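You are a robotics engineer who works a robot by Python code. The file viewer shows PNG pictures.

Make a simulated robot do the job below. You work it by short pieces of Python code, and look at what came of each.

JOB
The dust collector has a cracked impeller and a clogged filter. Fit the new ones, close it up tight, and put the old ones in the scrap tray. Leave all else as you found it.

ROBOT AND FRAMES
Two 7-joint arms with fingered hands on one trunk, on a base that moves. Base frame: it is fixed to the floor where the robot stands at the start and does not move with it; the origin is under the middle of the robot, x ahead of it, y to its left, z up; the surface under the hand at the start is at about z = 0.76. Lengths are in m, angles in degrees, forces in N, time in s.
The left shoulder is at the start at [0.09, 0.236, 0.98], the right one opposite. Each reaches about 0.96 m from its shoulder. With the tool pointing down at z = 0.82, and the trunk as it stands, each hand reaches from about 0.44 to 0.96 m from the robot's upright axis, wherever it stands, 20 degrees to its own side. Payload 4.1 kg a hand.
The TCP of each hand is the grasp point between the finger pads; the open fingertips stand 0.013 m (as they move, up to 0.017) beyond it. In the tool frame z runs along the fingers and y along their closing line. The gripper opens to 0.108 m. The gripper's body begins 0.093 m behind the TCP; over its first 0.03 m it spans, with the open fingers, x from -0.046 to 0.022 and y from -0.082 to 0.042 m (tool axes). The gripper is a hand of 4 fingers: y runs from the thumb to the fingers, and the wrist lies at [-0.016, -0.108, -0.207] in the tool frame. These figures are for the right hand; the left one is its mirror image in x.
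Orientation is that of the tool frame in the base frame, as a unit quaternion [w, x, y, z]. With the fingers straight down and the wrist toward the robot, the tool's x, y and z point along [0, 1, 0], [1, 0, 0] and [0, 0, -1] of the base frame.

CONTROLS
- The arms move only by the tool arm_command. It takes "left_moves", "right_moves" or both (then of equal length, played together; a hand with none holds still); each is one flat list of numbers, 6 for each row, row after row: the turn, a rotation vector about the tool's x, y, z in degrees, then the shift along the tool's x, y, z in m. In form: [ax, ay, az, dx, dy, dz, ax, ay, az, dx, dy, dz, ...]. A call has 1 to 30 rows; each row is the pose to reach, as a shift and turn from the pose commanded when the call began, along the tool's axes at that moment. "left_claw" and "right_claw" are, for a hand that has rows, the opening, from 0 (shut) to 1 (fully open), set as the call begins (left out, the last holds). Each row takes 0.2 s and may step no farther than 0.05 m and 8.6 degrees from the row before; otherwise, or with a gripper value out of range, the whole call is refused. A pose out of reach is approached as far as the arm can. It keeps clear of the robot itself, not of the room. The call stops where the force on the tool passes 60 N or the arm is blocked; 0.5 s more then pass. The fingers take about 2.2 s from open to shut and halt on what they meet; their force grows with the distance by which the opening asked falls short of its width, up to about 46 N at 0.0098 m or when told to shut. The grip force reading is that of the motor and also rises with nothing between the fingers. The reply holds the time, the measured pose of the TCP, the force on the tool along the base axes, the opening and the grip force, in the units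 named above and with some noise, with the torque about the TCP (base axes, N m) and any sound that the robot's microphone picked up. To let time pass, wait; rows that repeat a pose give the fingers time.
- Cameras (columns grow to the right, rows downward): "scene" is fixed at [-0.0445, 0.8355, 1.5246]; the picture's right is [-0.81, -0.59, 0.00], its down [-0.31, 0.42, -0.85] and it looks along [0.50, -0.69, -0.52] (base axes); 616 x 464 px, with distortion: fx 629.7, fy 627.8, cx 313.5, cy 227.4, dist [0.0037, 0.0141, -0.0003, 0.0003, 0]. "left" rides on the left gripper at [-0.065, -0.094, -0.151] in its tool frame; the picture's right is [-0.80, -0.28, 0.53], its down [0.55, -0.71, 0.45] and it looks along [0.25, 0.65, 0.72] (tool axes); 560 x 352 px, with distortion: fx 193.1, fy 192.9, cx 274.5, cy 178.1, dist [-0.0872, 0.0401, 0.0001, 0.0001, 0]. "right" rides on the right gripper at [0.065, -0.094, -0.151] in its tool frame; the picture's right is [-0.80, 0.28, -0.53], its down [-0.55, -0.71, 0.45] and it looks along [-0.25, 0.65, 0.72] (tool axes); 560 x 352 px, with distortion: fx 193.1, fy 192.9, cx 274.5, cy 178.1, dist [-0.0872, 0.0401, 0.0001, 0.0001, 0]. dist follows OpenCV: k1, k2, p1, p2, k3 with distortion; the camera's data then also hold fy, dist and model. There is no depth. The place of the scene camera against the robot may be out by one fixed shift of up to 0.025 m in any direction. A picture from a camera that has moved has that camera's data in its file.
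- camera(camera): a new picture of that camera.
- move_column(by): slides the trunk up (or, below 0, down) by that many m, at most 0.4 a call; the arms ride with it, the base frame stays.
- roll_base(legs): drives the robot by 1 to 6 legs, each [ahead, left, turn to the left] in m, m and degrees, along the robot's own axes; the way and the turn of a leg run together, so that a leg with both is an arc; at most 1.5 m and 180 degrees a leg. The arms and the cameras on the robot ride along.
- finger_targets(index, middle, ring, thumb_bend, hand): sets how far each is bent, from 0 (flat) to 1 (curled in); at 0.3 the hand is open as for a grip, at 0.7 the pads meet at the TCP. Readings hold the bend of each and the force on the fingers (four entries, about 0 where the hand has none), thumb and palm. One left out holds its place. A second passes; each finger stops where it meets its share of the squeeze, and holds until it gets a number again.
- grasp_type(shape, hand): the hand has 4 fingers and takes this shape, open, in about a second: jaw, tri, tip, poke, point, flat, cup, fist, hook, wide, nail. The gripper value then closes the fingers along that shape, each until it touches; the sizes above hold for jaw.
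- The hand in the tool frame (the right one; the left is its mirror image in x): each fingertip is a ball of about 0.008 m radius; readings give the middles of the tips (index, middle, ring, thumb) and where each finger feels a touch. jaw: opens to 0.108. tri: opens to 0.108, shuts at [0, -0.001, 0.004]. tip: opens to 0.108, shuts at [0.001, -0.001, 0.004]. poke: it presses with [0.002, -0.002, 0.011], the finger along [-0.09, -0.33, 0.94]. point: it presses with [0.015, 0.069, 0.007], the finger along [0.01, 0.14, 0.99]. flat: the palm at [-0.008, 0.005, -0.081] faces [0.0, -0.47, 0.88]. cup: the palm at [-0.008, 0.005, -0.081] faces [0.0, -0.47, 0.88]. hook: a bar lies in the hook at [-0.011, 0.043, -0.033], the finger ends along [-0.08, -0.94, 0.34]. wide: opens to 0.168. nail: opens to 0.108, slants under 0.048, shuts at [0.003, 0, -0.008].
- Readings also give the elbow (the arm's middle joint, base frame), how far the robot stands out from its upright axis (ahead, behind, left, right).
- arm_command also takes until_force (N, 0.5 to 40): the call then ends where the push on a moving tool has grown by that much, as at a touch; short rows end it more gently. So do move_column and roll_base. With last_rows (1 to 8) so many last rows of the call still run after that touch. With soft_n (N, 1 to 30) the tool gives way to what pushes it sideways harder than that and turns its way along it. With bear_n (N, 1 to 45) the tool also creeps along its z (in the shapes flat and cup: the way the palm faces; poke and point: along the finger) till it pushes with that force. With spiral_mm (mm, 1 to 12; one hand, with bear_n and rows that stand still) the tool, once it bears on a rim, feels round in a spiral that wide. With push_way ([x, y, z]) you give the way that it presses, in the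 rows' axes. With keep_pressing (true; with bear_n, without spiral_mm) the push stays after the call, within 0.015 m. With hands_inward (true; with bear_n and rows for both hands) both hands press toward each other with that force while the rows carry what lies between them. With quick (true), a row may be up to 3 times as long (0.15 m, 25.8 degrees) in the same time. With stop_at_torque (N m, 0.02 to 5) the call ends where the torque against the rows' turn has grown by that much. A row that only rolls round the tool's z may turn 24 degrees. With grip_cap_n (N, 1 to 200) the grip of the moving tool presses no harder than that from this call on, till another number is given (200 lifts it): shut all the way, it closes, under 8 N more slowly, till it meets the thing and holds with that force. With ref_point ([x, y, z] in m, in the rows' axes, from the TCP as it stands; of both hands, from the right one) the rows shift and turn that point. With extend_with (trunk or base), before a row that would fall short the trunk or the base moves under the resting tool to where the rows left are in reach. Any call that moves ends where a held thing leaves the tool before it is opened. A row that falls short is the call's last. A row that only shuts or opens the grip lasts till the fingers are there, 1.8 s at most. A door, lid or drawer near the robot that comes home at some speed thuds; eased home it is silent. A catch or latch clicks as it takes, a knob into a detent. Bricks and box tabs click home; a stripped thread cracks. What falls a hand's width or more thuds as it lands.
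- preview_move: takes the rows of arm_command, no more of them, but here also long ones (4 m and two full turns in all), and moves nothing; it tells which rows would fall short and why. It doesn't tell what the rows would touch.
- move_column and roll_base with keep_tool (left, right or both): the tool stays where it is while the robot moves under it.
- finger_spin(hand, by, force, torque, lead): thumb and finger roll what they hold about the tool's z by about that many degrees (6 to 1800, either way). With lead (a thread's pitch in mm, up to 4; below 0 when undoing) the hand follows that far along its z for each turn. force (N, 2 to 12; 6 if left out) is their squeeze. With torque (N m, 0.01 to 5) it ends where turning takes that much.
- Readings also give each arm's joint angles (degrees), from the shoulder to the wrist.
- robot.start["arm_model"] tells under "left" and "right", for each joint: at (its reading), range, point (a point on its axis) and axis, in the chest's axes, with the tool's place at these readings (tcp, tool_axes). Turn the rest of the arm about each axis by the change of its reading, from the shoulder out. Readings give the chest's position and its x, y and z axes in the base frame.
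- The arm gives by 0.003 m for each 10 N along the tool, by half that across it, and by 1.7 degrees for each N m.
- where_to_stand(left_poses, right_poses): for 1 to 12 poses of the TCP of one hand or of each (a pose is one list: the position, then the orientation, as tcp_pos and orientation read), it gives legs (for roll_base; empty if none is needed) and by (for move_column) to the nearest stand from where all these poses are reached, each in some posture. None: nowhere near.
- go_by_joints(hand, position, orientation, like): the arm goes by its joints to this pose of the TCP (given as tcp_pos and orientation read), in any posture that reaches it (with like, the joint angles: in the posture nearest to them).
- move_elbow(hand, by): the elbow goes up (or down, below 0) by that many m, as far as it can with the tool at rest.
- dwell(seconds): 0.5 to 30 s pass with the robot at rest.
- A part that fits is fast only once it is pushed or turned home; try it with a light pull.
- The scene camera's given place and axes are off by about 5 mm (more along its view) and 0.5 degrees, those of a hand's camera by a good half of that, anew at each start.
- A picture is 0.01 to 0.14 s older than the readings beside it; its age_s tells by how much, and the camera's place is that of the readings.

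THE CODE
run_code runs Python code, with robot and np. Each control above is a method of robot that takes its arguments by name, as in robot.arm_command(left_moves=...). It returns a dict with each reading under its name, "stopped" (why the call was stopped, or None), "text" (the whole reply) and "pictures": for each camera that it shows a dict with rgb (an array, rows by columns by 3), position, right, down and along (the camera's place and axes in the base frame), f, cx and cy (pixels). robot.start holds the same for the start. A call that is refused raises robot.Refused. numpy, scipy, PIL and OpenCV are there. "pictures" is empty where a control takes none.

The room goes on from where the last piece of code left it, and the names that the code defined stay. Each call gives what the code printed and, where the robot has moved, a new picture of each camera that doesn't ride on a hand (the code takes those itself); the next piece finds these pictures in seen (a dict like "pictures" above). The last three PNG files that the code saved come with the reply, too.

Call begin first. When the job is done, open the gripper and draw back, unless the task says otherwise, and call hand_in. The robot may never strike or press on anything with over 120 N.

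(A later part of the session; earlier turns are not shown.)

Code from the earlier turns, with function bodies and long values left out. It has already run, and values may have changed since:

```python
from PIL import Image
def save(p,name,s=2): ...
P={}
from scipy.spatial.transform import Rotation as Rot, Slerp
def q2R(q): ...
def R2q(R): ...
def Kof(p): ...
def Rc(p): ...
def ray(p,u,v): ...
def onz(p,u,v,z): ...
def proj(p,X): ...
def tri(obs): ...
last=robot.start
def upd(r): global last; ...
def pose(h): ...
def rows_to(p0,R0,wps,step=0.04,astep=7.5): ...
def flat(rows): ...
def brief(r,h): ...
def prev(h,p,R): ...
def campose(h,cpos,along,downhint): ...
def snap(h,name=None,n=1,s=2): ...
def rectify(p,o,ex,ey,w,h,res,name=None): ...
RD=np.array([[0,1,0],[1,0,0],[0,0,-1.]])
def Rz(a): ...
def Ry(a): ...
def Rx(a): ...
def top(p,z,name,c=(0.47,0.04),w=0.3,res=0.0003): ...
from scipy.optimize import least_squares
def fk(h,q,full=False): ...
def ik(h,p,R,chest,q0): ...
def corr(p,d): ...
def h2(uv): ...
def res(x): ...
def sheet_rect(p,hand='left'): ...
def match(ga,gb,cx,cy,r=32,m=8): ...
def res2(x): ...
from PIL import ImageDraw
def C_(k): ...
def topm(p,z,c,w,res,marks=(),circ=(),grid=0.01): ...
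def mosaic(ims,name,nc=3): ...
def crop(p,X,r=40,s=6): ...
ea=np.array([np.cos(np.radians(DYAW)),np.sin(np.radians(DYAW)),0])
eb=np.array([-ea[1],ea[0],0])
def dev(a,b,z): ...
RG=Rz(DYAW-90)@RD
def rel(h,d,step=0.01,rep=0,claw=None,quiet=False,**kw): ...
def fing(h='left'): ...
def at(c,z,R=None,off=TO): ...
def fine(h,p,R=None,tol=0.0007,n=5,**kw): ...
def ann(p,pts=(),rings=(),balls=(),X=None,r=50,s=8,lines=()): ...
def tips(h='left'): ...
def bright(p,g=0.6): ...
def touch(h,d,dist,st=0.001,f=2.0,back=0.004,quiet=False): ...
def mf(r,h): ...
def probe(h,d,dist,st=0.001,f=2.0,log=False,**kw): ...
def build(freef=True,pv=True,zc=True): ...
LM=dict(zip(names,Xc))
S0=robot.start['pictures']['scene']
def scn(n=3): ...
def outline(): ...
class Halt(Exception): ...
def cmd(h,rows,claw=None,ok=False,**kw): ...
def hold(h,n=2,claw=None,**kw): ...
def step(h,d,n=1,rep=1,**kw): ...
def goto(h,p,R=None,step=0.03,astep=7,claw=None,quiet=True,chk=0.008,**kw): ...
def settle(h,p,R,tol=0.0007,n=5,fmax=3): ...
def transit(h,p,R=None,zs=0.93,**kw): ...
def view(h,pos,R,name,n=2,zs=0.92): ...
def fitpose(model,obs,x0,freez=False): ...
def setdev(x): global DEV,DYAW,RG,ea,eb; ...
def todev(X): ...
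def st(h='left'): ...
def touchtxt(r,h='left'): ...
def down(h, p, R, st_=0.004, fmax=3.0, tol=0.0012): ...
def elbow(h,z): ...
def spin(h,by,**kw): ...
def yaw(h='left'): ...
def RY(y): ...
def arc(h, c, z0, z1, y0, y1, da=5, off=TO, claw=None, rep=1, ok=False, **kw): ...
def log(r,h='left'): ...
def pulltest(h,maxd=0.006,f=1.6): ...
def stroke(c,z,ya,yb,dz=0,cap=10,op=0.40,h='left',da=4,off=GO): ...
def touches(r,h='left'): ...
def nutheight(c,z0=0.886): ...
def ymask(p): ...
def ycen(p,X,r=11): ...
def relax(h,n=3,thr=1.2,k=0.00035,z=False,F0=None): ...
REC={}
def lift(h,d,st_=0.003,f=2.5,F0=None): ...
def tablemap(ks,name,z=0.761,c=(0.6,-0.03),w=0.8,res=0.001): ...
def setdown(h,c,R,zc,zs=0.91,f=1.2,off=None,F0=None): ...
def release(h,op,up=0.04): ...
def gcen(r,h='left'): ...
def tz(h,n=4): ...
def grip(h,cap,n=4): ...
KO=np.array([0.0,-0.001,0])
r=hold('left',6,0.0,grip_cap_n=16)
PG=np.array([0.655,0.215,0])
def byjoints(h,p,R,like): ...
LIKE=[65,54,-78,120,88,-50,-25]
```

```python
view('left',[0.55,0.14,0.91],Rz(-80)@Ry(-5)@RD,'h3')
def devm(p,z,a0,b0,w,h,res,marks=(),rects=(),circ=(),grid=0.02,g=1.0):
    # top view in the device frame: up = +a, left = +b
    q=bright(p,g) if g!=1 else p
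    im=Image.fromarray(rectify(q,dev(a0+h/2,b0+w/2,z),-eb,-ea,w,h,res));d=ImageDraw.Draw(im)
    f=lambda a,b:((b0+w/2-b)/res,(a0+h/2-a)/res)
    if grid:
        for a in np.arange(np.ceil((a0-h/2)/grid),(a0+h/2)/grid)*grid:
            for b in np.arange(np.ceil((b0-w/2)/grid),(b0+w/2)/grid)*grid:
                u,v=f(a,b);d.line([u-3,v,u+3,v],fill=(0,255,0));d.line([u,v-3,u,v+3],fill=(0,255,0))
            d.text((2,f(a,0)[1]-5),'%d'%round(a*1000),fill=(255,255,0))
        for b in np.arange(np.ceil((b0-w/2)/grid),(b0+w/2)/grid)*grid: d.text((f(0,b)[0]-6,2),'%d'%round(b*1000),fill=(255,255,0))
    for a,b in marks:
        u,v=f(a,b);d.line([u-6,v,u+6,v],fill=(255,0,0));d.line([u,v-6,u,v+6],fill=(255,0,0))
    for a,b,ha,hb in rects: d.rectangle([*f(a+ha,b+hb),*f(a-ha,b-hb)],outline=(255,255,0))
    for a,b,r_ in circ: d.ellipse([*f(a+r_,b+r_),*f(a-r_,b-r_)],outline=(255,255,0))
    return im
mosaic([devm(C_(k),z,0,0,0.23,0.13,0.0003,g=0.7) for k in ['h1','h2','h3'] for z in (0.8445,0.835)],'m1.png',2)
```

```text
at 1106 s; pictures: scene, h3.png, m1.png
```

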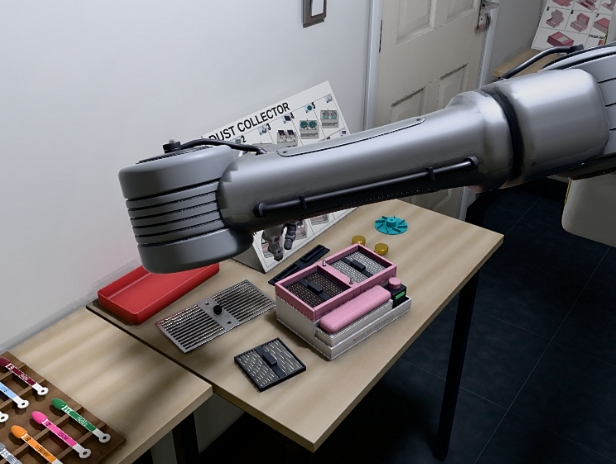

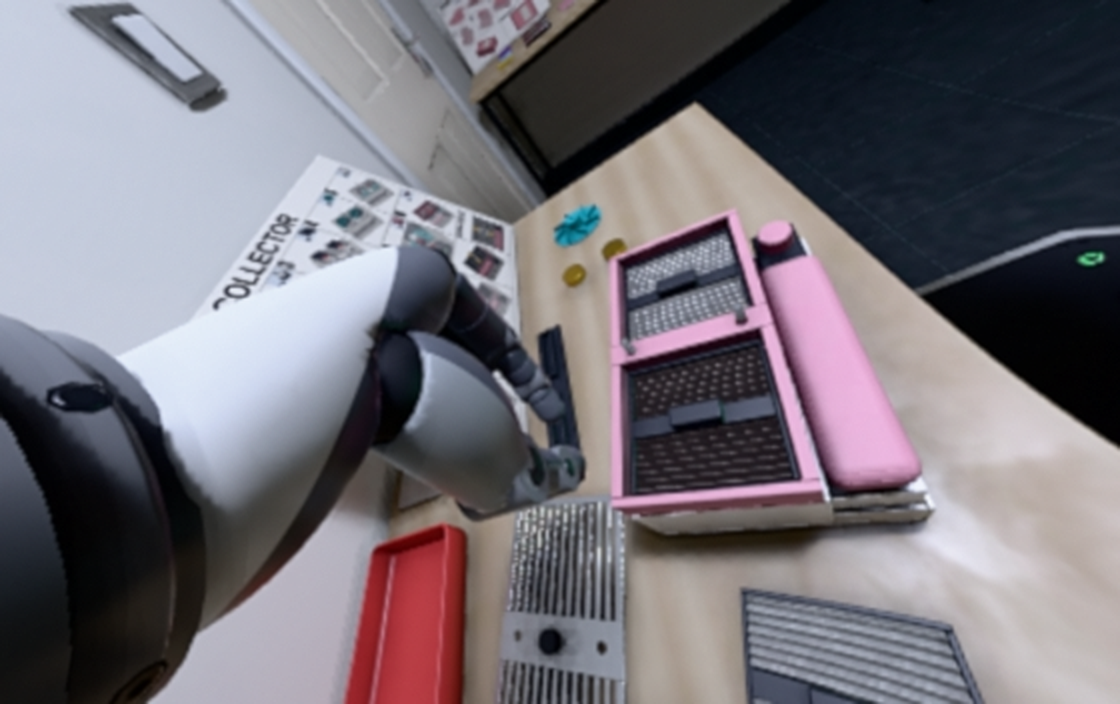

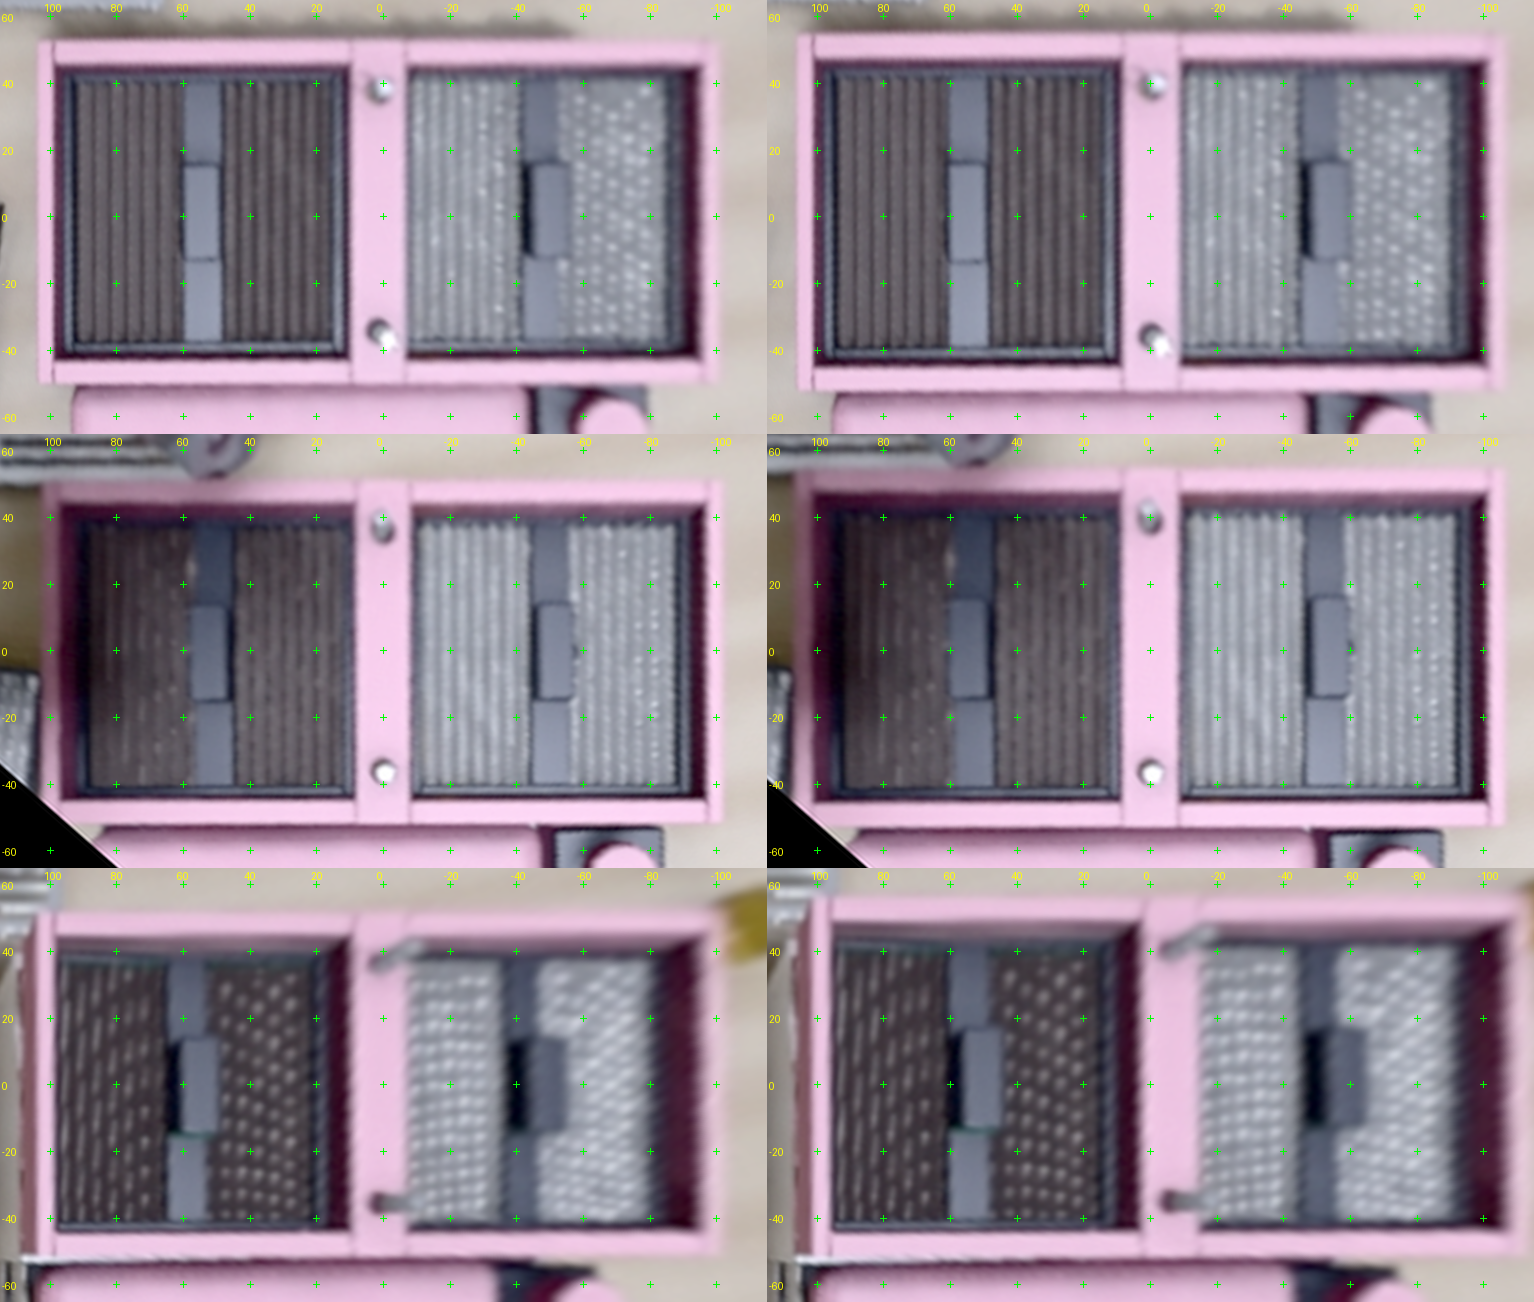

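```python
transit('left',[0.50,0.17,0.95],RY(-140),zs=0.95);elbow('left',1.26)
# shift the scene camera onto known points
def fitscene():
    pts=[(dev(0.051,0.1015,0.8473),(275.3,282.0)),(dev(-0.051,0.1015,0.8473),(313.0,309.0)),(dev(-0.051,-0.1015,0.8473),(396.4,264.6)),(dev(0.051,-0.1015,0.8473),(357.7,242.6)),
         (LM['sTL'],(201.3,136.3)),(LM['sTR'],(327.3,80.7)),(LM['sBR'],(374.7,193.3)),(LM['sBL'],(265,272.5)),(np.array([0.334,0.34,0.761]),(313.7,440.7)),(np.array([0.333,-0.377,0.761]),(502.7,234.7))]
    f=lambda d:np.r_[(proj(corr(S0,d),[a for a,b in pts])-np.array([b for a,b in pts])).ravel(),d[:3]/0.03,d[3:]/0.012]
    s=least_squares(f,np.zeros(6),x_scale=0.001,loss='soft_l1');print(s.x,s.fun.round(1));return s.x
DS=fitscene()
def scn(n=3):
    ps=[robot.camera(camera='scene')['pictures']['scene'] for i in range(n)]
    p=dict(ps[-1]); p['rgb']=np.mean([q['rgb'] for q in ps],0).round().astype(np.uint8);return corr(p,DS)
ims=[]
for sh,c in [('nail',0.19),('nail',0.06),('tip',0.19),('tri',0.19)]:
    if last['left_shape']!=sh: upd(robot.grasp_type(shape=sh,hand='left'))
    r=hold('left',3,c);print(sh,r['left_grip_width'],r['left_fingertips'])
    p0,R0=pose('left')
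    ims.append(ann(bright(scn(3)),pts=[p0],balls=[(t,0.008) for t in tips()],lines=[[p0+R0@[0,-0.045,0],p0+R0@[0,0.045,0]]],X=p0+[0,0,0.015],r=36,s=10))
mosaic(ims,'m1.png',2)
```

```text
elbow [0.3805, 0.4848, 1.2557] [66.8, 57.5, -73.0, 109.4, 117.8, -73.6, -82.8]
[-0.0155  0.0115  0.011   0.0012 -0.0012 -0.0066] [-0.  -0.4  0.2  0.2 -0.1 -0.7 -0.2 -1.3  1.5  0.3 -0.3  0.7 -0.4 -0.   0.3 -0.1 -0.4  2.1  0.1 -0.2 -0.5  0.4  0.4  0.1 -0.1 -0.5]
nail 0.0206 [[-0.0021, 0.0179, -0.0071], [0.0094, -0.0037, -0.0511], [0.0269, -0.0084, -0.06], [0.0007, -0.0186, -0.0093]]
nail 0.0073 [[-0.003, 0.0115, -0.0084], [0.0094, -0.0037, -0.0511], [0.0269, -0.0084, -0.06], [-0.002, -0.0119, -0.0089]]
tip 0.0189 [[-0.0008, 0.018, 0.0036], [0.0094, -0.0037, -0.0511], [0.0269, -0.0084, -0.06], [0.0016, -0.0187, 0.0034]]
tri 0.0191 [[-0.009, 0.016, 0.004], [0.0097, 0.017, 0.0041], [0.0269, -0.0084, -0.06], [0.0001, -0.0162, 0.0038]]
at 1121 s; pictures: scene, m1.png
```

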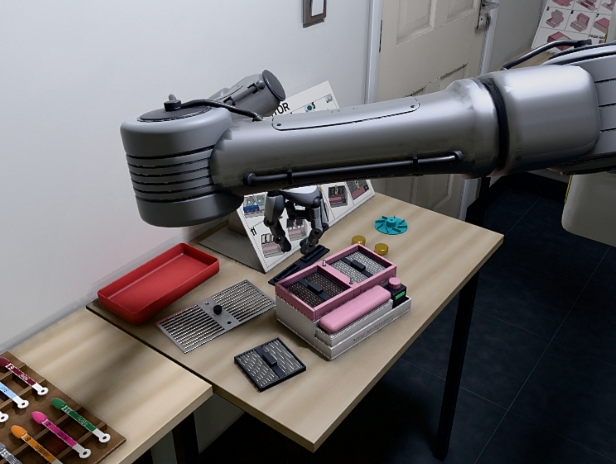

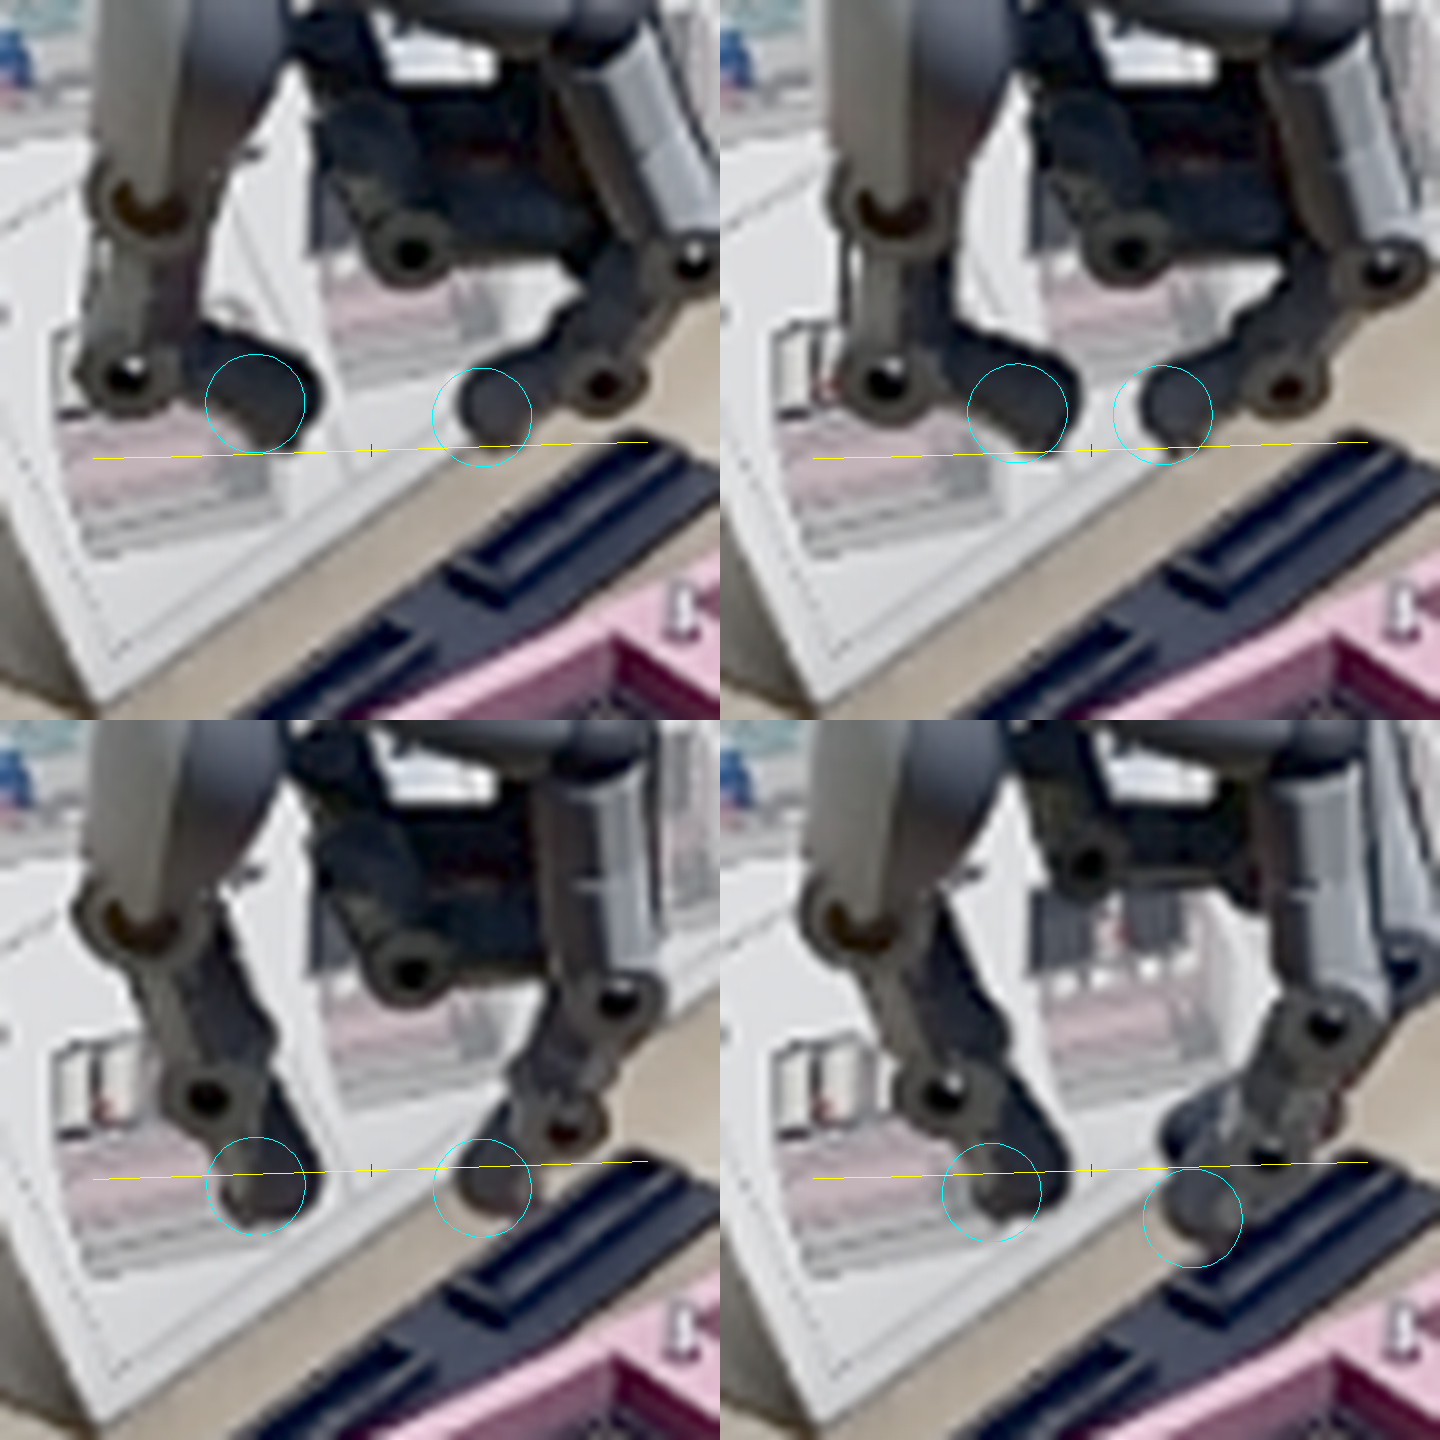

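```python
upd(robot.grasp_type(shape='tip',hand='left'));hold('left',1,0.05)
view('left',[0.555,0.235,0.85],Rz(-90)@Ry(5)@RD,'k1',zs=0.92)
view('left',[0.555,0.29,0.85],Rz(-35)@Ry(5)@RD,'k2',zs=0.85)
def topg(p,z,c,w,res,grid=0.02,g=0.7,polys=(),circ=(),marks=()):
    im=topm(bright(p,g),z,c,w,res,marks,circ);d=ImageDraw.Draw(im);f=lambda x,y:((c[1]+w/2-y)/res,(c[0]+w/2-x)/res)
    if grid:
        xs=np.arange(np.ceil((c[0]-w/2)/grid),(c[0]+w/2)/grid)*grid;ys=np.arange(np.ceil((c[1]-w/2)/grid),(c[1]+w/2)/grid)*grid
        for x in xs:
            d.text((2,f(x,0)[1]-5),'%d'%round(x*1000),fill=(255,0,0))
            for y in ys:
                u,v=f(x,y);d.line([u-3,v,u+3,v],fill=(0,255,0));d.line([u,v-3,u,v+3],fill=(0,255,0))
        for y in ys: d.text((f(0,y)[0]-8,2),'%d'%round(y*1000),fill=(255,0,0))
    for pl in polys: d.line([f(q[0],q[1]) for q in list(pl)+[pl[0]]],fill=(255,255,0))
    return im
mosaic([topg(C_(k),0.767,(0.485,0.255),0.15,0.0002) for k in ['k1','k2']],'m1.png',2)
```

```text
at 1131 s; pictures: scene, k1.png, k2.png, m1.png
```

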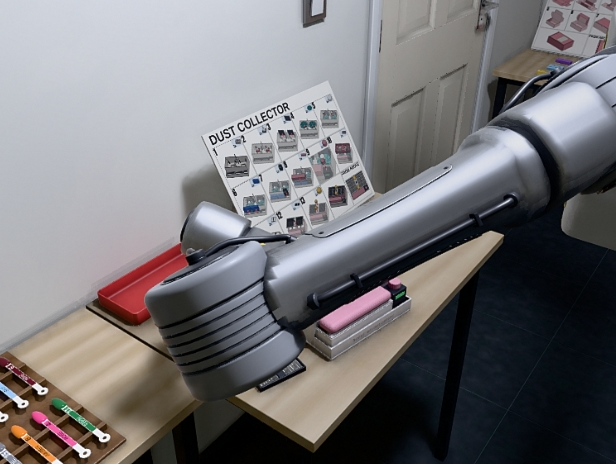

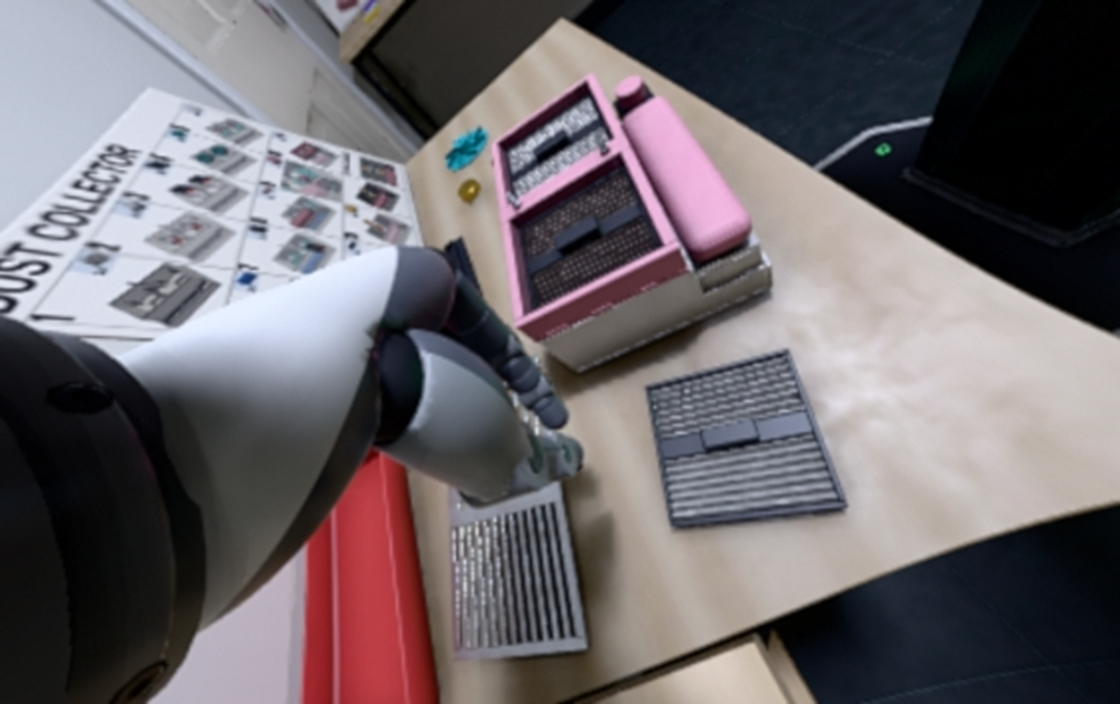

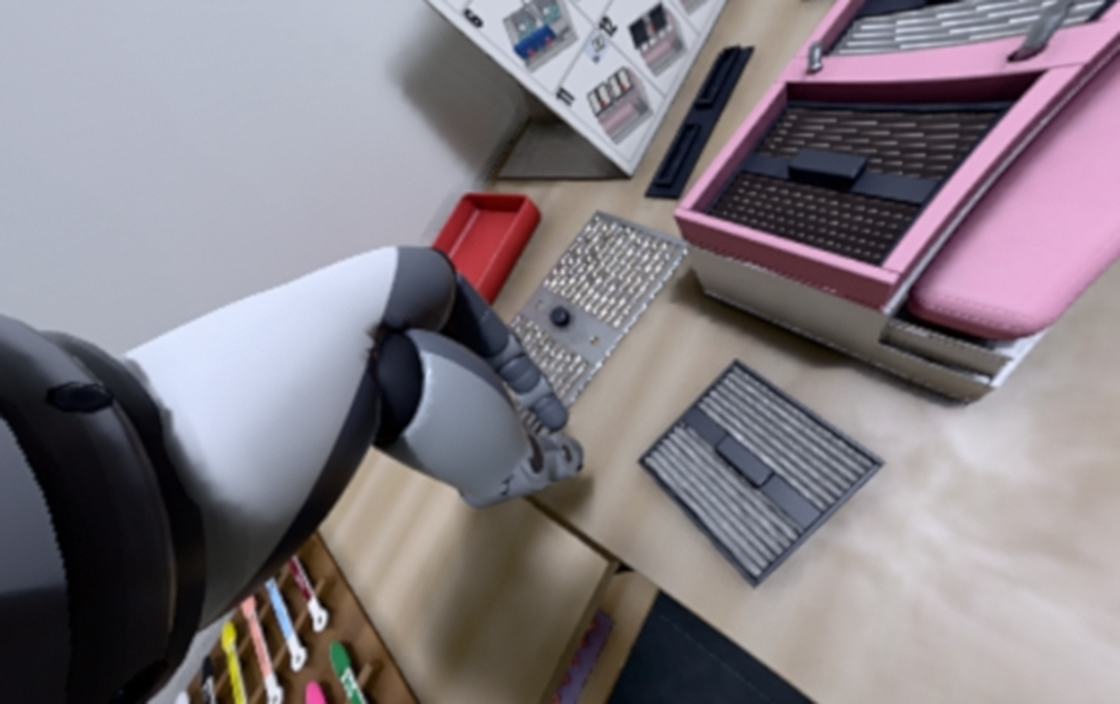

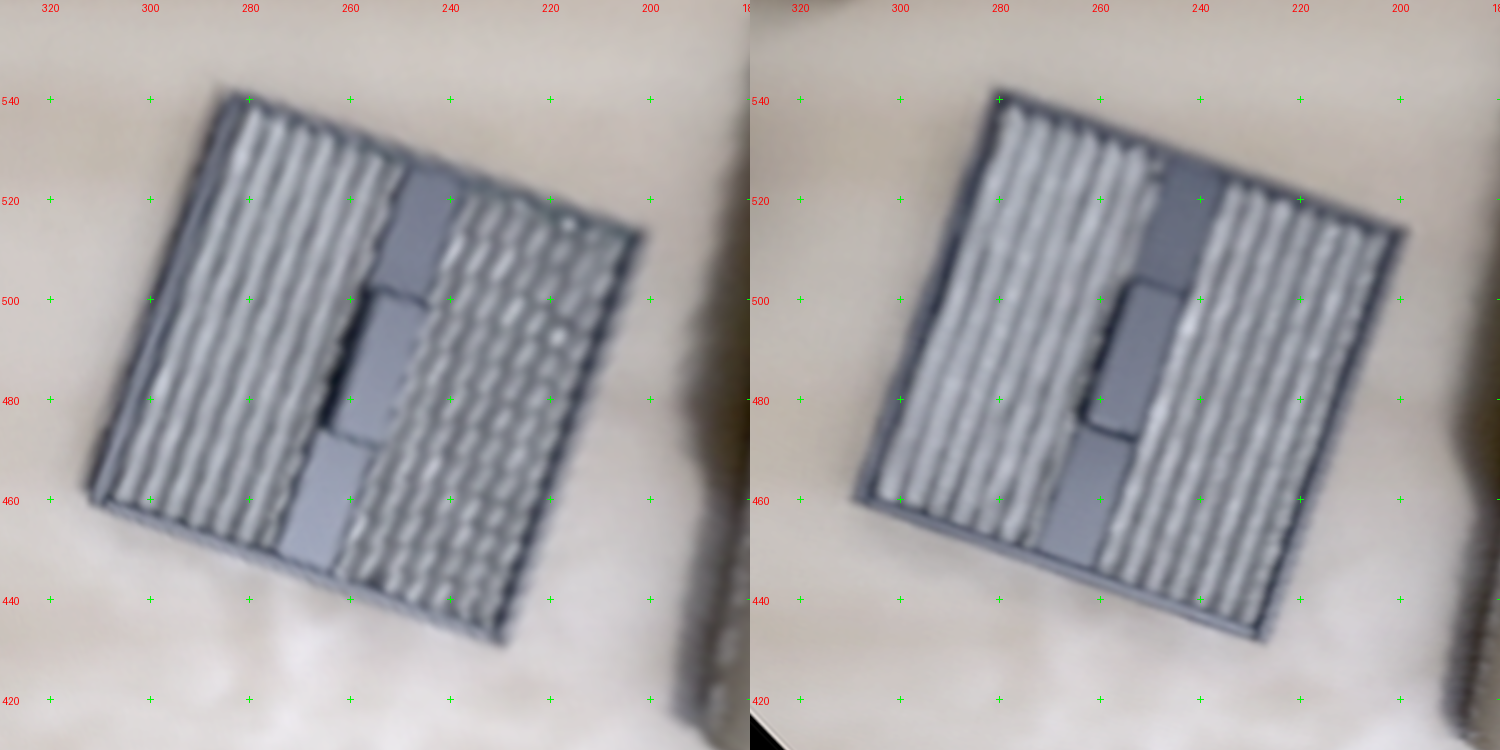

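```python
cNF=np.array([0.4872,0.2552,0]);YF=-19.0-90;RF=RY(YF)
transit('left',at(cNF,0.85,RF),RF,zs=0.85);elbow('left',1.2)
t=np.array(last['left_fingertips'][0]);t[2]=0;print(t)
goto('left',at(cNF,0.80,RF,t),RF)
fine('left',at(cNF,0.794,RF,t),RF)
probe('left',[0,0,-1],0.015,f=0.9)
step('left',[0,0,0.004],1,ok=True);goto('left',at(cNF,0.795,RF,t),RF)
c2=cNF+RF@[0,-0.026,0]
goto('left',at(c2,0.795,RF),RF);goto('left',at(c2,0.787,RF),RF)
probe('left',[0,0,-1],0.015,f=0.9)
step('left',[0,0,0.004],1,ok=True);goto('left',at(c2,0.81,RF),RF);st()
```

```text
elbow [0.2884, 0.5491, 1.1996] [46.4, 67.0, -67.7, 110.5, 107.2, -56.0, -71.6]
[-0.0006  0.0106  0.    ]
left at [0.4906 0.2636 0.7938] err mm [-0.6 -1.4 -0.2] F [0.1, 0.1, -0.1] elbow [0.2929, 0.5377, 1.1661]
probe [0.4926 0.2635 0.7922] F [-0.1  0.   1.3] T [-0.02, -0.02, 0.01] ff [1.9, 0.1, 0.1, 0.0, 0.0, 0.0] None
probe [0.4931 0.2785 0.7845] F [0.1 0.1 1.1] T [-0.03, 0.01, 0.01] ff [1.5, 0.0, 0.1, 0.0, 0.0, 0.0] None
left tcp [0.4981 0.2785 0.8101] mid(tool) [-1.7  0.   3.4] mid(base) [0.4965 0.2791 0.8066] w 0.0063 ff [0.0, 0.1, 0.0, 0.0, 0.0, 0.1] F [0.8, 0.2, 0.2] T [0.0, 0.0, 0.01] t 1150.5
at 1150 s; pictures: scene
```

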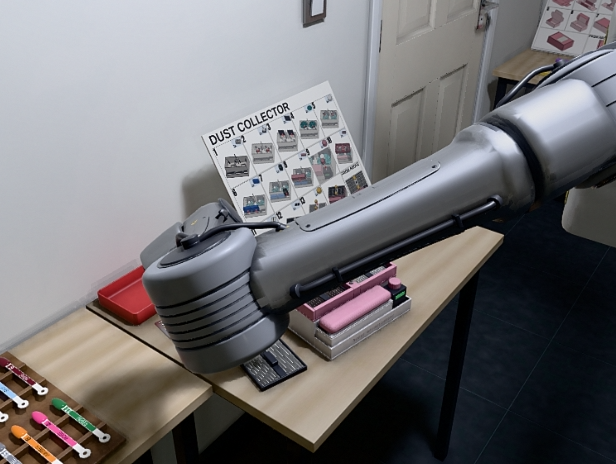

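```python
upd(robot.grasp_type(shape='nail',hand='left'));r=hold('left',3,0.185);print(r['left_grip_width'],r['left_fingertips'])
NO=np.array([-0.001,-0.0005,0])
goto('left',at(cNF,0.80,RF,NO),RF)
fine('left',at(cNF,0.786,RF,NO),RF)
down('left',at(cNF,0.778,RF,NO),RF,st_=0.002,fmax=2)
probe('left',[0,0,-1],0.012,f=1.5);st();touchtxt(last)
r=hold('left',10,0.0,grip_cap_n=6,bear_n=3);log(r);touchtxt(r);st()
r=hold('left',6,0.0,grip_cap_n=10);log(r);touchtxt(r)
for i in range(7):
    r=step('left',[0,0,0.0015],1,3,ok=True);log(r);touchtxt(r)
p=snap('left','k3',n=2)
```

```text
0.0197 [[-0.0022, 0.0164, -0.0072], [0.0086, -0.0039, -0.0513], [0.0274, -0.0087, -0.06], [-0.0012, -0.0178, -0.0092]]
left at [0.4883 0.2538 0.7867] err mm [ 0.3 -0.6  0.7] F [-0.3, 0.2, -0.5] elbow [0.2954, 0.5329, 1.1578]
probe [0.4874 0.2549 0.7705] F [0.1 0.8 2.2] T [-0.02, 0.05, 0.01] ff [2.6, 0.1, 0.0, 0.0, 0.0, 0.1] None
left tcp [0.4874 0.2549 0.7705] mid(tool) [-1.4 -0.5 -8.6] mid(base) [0.4863 0.2558 0.7791] w 0.0207 ff [2.6, 0.1, 0.0, 0.0, 0.0, 0.1] F [0.7, 0.8, 2.2] T [-0.02, 0.05, 0.01] t 1170.7
left_touch: [[-0.0064, 0.014, 0.0004], -, -, -]
yaw -109.1 mid [0.4871 0.255  0.7782] mid_t [-2.4  0.  -8.4] w 0.0104 ff 6.8 5.0 F [-0.2 -0.4  2.2] Tz 0.0
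left_touch: [[-0.0036, 0.007, -0.0064], -, -, [-0.002, -0.0061, -0.01]]
left tcp [0.4894 0.2543 0.7698] mid(tool) [-2.4  0.  -8.4] mid(base) [0.4871 0.255  0.7782] w 0.0104 ff [6.8, 0.0, 0.0, 0.0, 5.0, 0.0] F [-0.7, -0.1, 2.1] T [-0.01, 0.02, 0.0] t 1173.5
yaw -109.1 mid [0.4872 0.2551 0.7783] mid_t [-2.4  0.  -8.4] w 0.0092 ff 11.1 8.2 F [-0.7 -0.3  3.6] Tz -0.02
left_touch: [[-0.004, 0.0071, -0.006], -, -, [-0.0011, -0.006, -0.0084]]
yaw -109.1 mid [0.4866 0.2555 0.7781] mid_t [-2.4  0.6 -8.5] w 0.0087 ff 9.2 8.1 F [-0.4 -0.1  0.6] Tz 0.01
left_touch: [[-0.003, 0.0078, -0.0071], -, -, [-0.0005, -0.0056, -0.0072]]
yaw -109.1 mid [0.487  0.2564 0.7803] mid_t [-2.4  0.1 -8.7] w 0.0087 ff 8.3 8.0 F [0.1 0.1 0. ] Tz 0.02
left_touch: [[-0.0027, 0.0069, -0.0077], -, -, [-0.0017, -0.0048, -0.0082]]
yaw -109.1 mid [0.4866 0.2555 0.7811] mid_t [-2.4  0.1 -8.7] w 0.0092 ff 9.0 8.3 F [ 0.  0. -0.] Tz -0.02
left_touch: [[-0.0027, 0.0072, -0.008], -, -, [-0.0013, -0.0053, -0.0083]]
yaw -109.1 mid [0.4874 0.2557 0.7827] mid_t [-2.4  0.1 -8.7] w 0.0092 ff 9.0 8.2 F [ 0.2 -0.1 -0.3] Tz 0.02
left_touch: [[-0.0021, 0.0068, -0.0078], -, -, [-0.0014, -0.0046, -0.0077]]
yaw -109.1 mid [0.4872 0.2557 0.7837] mid_t [-2.4  0.1 -8.7] w 0.0084 ff 8.0 8.0 F [-0.3 -0.2  0. ] Tz -0.01
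left_touch: [[-0.0034, 0.0067, -0.0075], -, -, [-0.0019, -0.0053, -0.0081]]
yaw -109.1 mid [0.4874 0.2559 0.7856] mid_t [-2.2  0.2 -8.5] w 0.0087 ff 8.9 8.3 F [-0.2 -0.1 -0.4] Tz -0.02
left_touch: [[-0.003, 0.0069, -0.0081], -, -, [-0.0013, -0.0047, -0.0078]]
yaw -109.1 mid [0.4868 0.256  0.7863] mid_t [-2.2  0.2 -8.5] w 0.0087 ff 8.4 8.1 F [-0.   0.1 -0.3] Tz 0.01
left_touch: [[-0.0033, 0.0074, -0.0076], -, -, [-0.0019, -0.0045, -0.0077]]
at 1184 s; pictures: scene, k3.png
```

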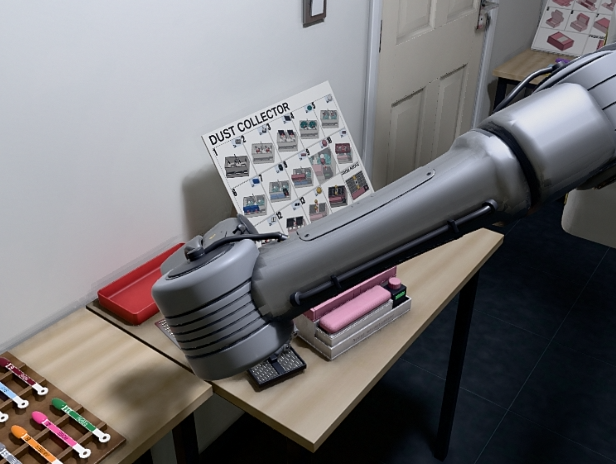

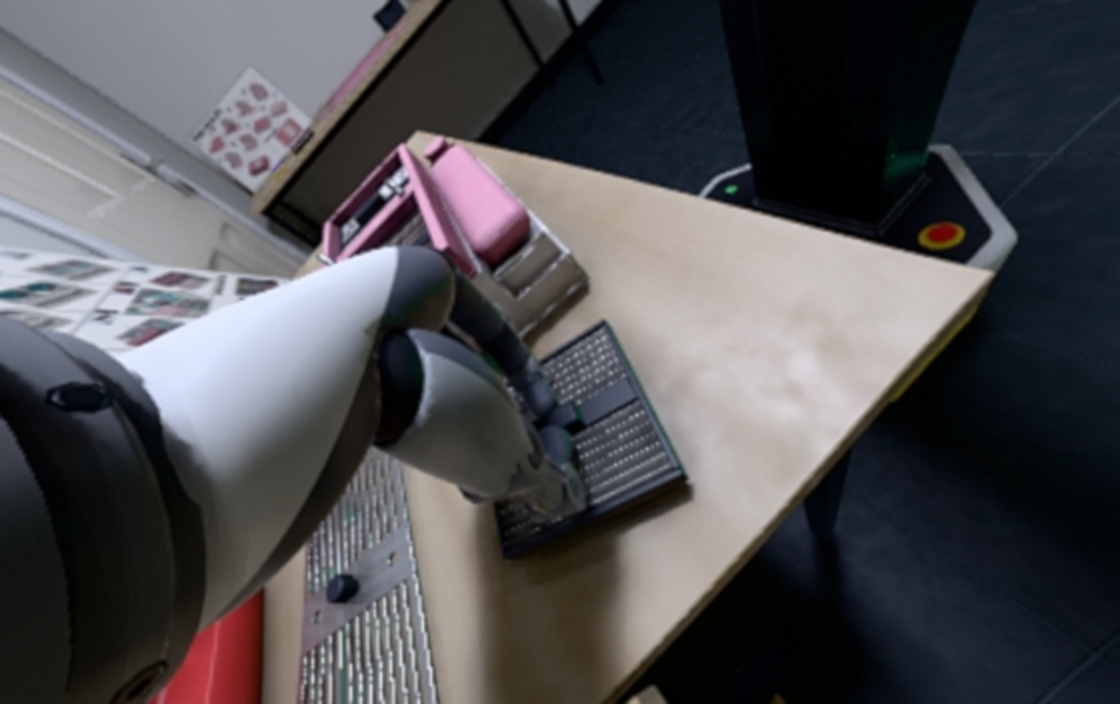

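```python
r=upd(robot.dwell(seconds=12));log(r);touchtxt(r)
p=snap('left','k4',n=2)
print(np.abs(P['k3']['rgb'].astype(int)-P['k4']['rgb']).mean())
mosaic([crop(bright(P[k]),pose('left')[0],70,5) for k in ['k3','k4']],'m1.png',2)
REC['newf_test']=dict(pose=pose('left'),tips=last['left_fingertips'],touch=last['left_touch'],img=P['k4'])
probe('left',[0,0,-1],0.014,f=1.2)
release('left',0.2,up=0.04)
```

```text
yaw -109.1 mid [0.4868 0.256  0.7863] mid_t [-2.2  0.2 -8.5] w 0.0082 ff 8.3 8.2 F [ 0.  -0.  -0.2] Tz -0.03
left_touch: [[-0.0029, 0.0073, -0.008], -, -, [-0.0018, -0.0042, -0.0072]]
1.0185098755411255
probe [0.4877 0.2547 0.7709] F [0.9 0.1 2.1] T [0.0, -0.03, 0.04] ff [9.5, 0.0, 0.0, 0.0, 9.2, 0.0] None
at 1209 s; pictures: scene, k4.png, m1.png
```

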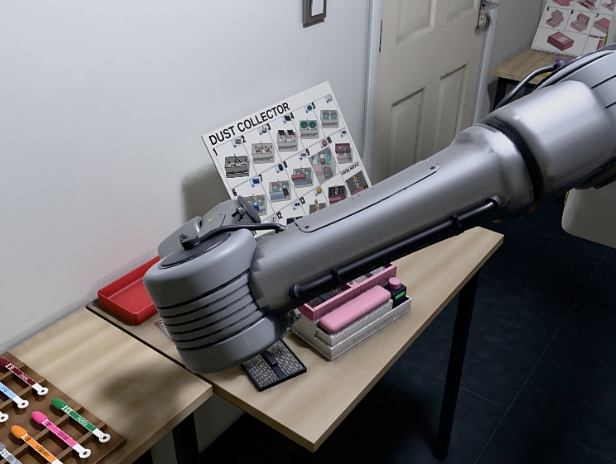

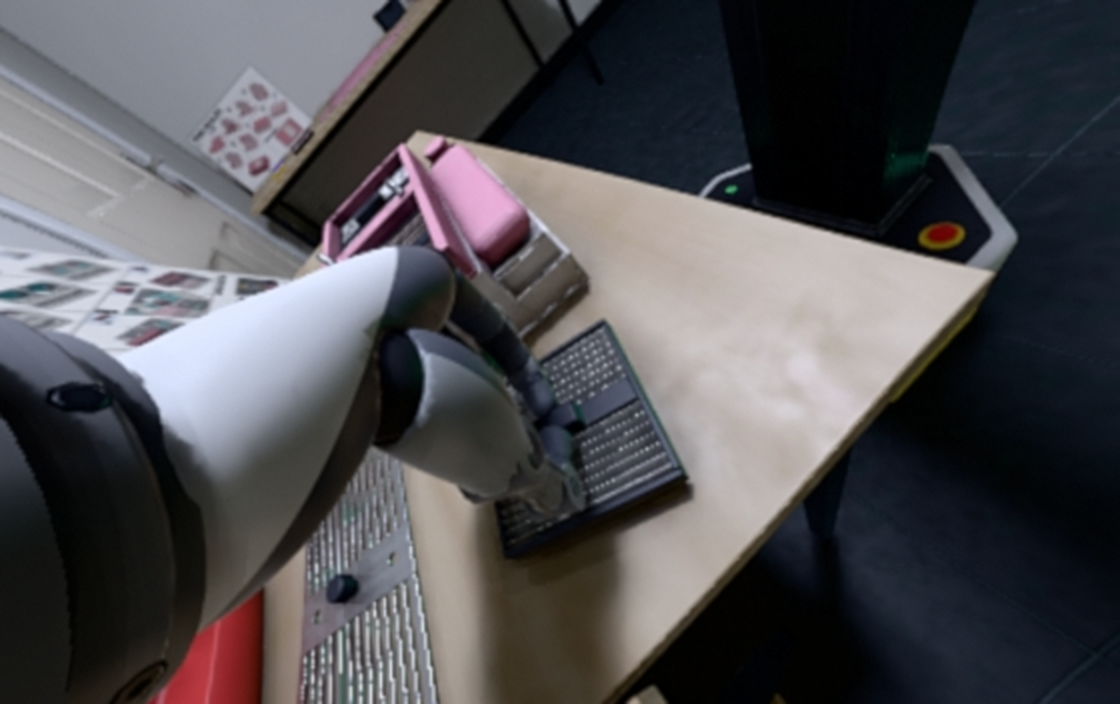

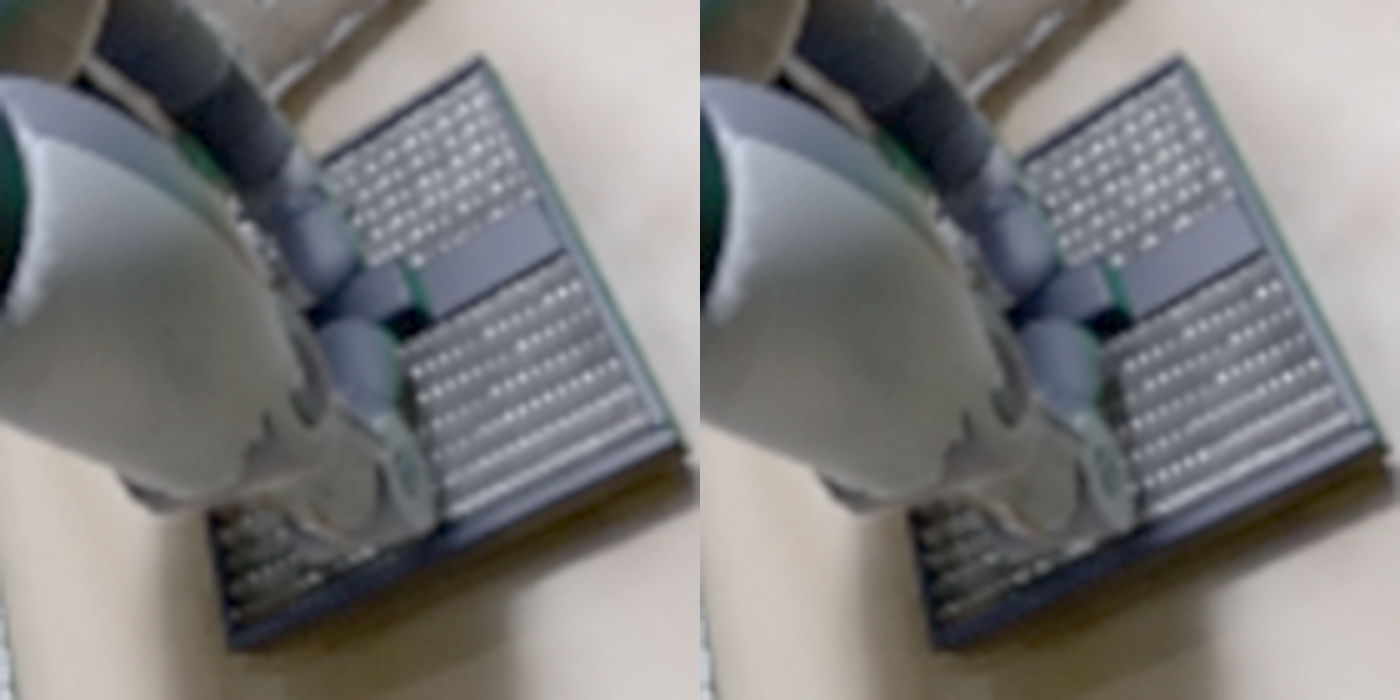

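```python
transit('left',[0.70,0.27,0.90],RY(0)@Rot.from_euler('x',0,degrees=True).as_matrix(),zs=0.90)
view('left',[0.76,0.28,0.88],RY(0),'t1',zs=0.88);print(last['left_joint angles'],last['left_elbow'])
for y in [0.27,0.16]: prev('left',[0.803,y,0.772],RY(0))
mosaic([topg(C_(k),z,(0.80,0.22),0.27,0.0004) for k in ['t1','c5'] for z in (0.763,0.785)],'m1.png',2)
```

```text
[46.8, 46.2, -58.1, 84.7, 35.0, -55.8, 54.9] [0.3514, 0.4558, 1.1208]
every row is in reach
left fingertips at the last pose, as now bent (base frame): [[0.82, 0.269, 0.78], [0.797, 0.28, 0.824], [0.793, 0.298, 0.833], [0.782, 0.271, 0.782]]
every row is in reach
left fingertips at the last pose, as now bent (base frame): [[0.82, 0.159, 0.78], [0.797, 0.17, 0.824], [0.793, 0.188, 0.833], [0.782, 0.161, 0.782]]
at 1216 s; pictures: scene, t1.png, m1.png
```

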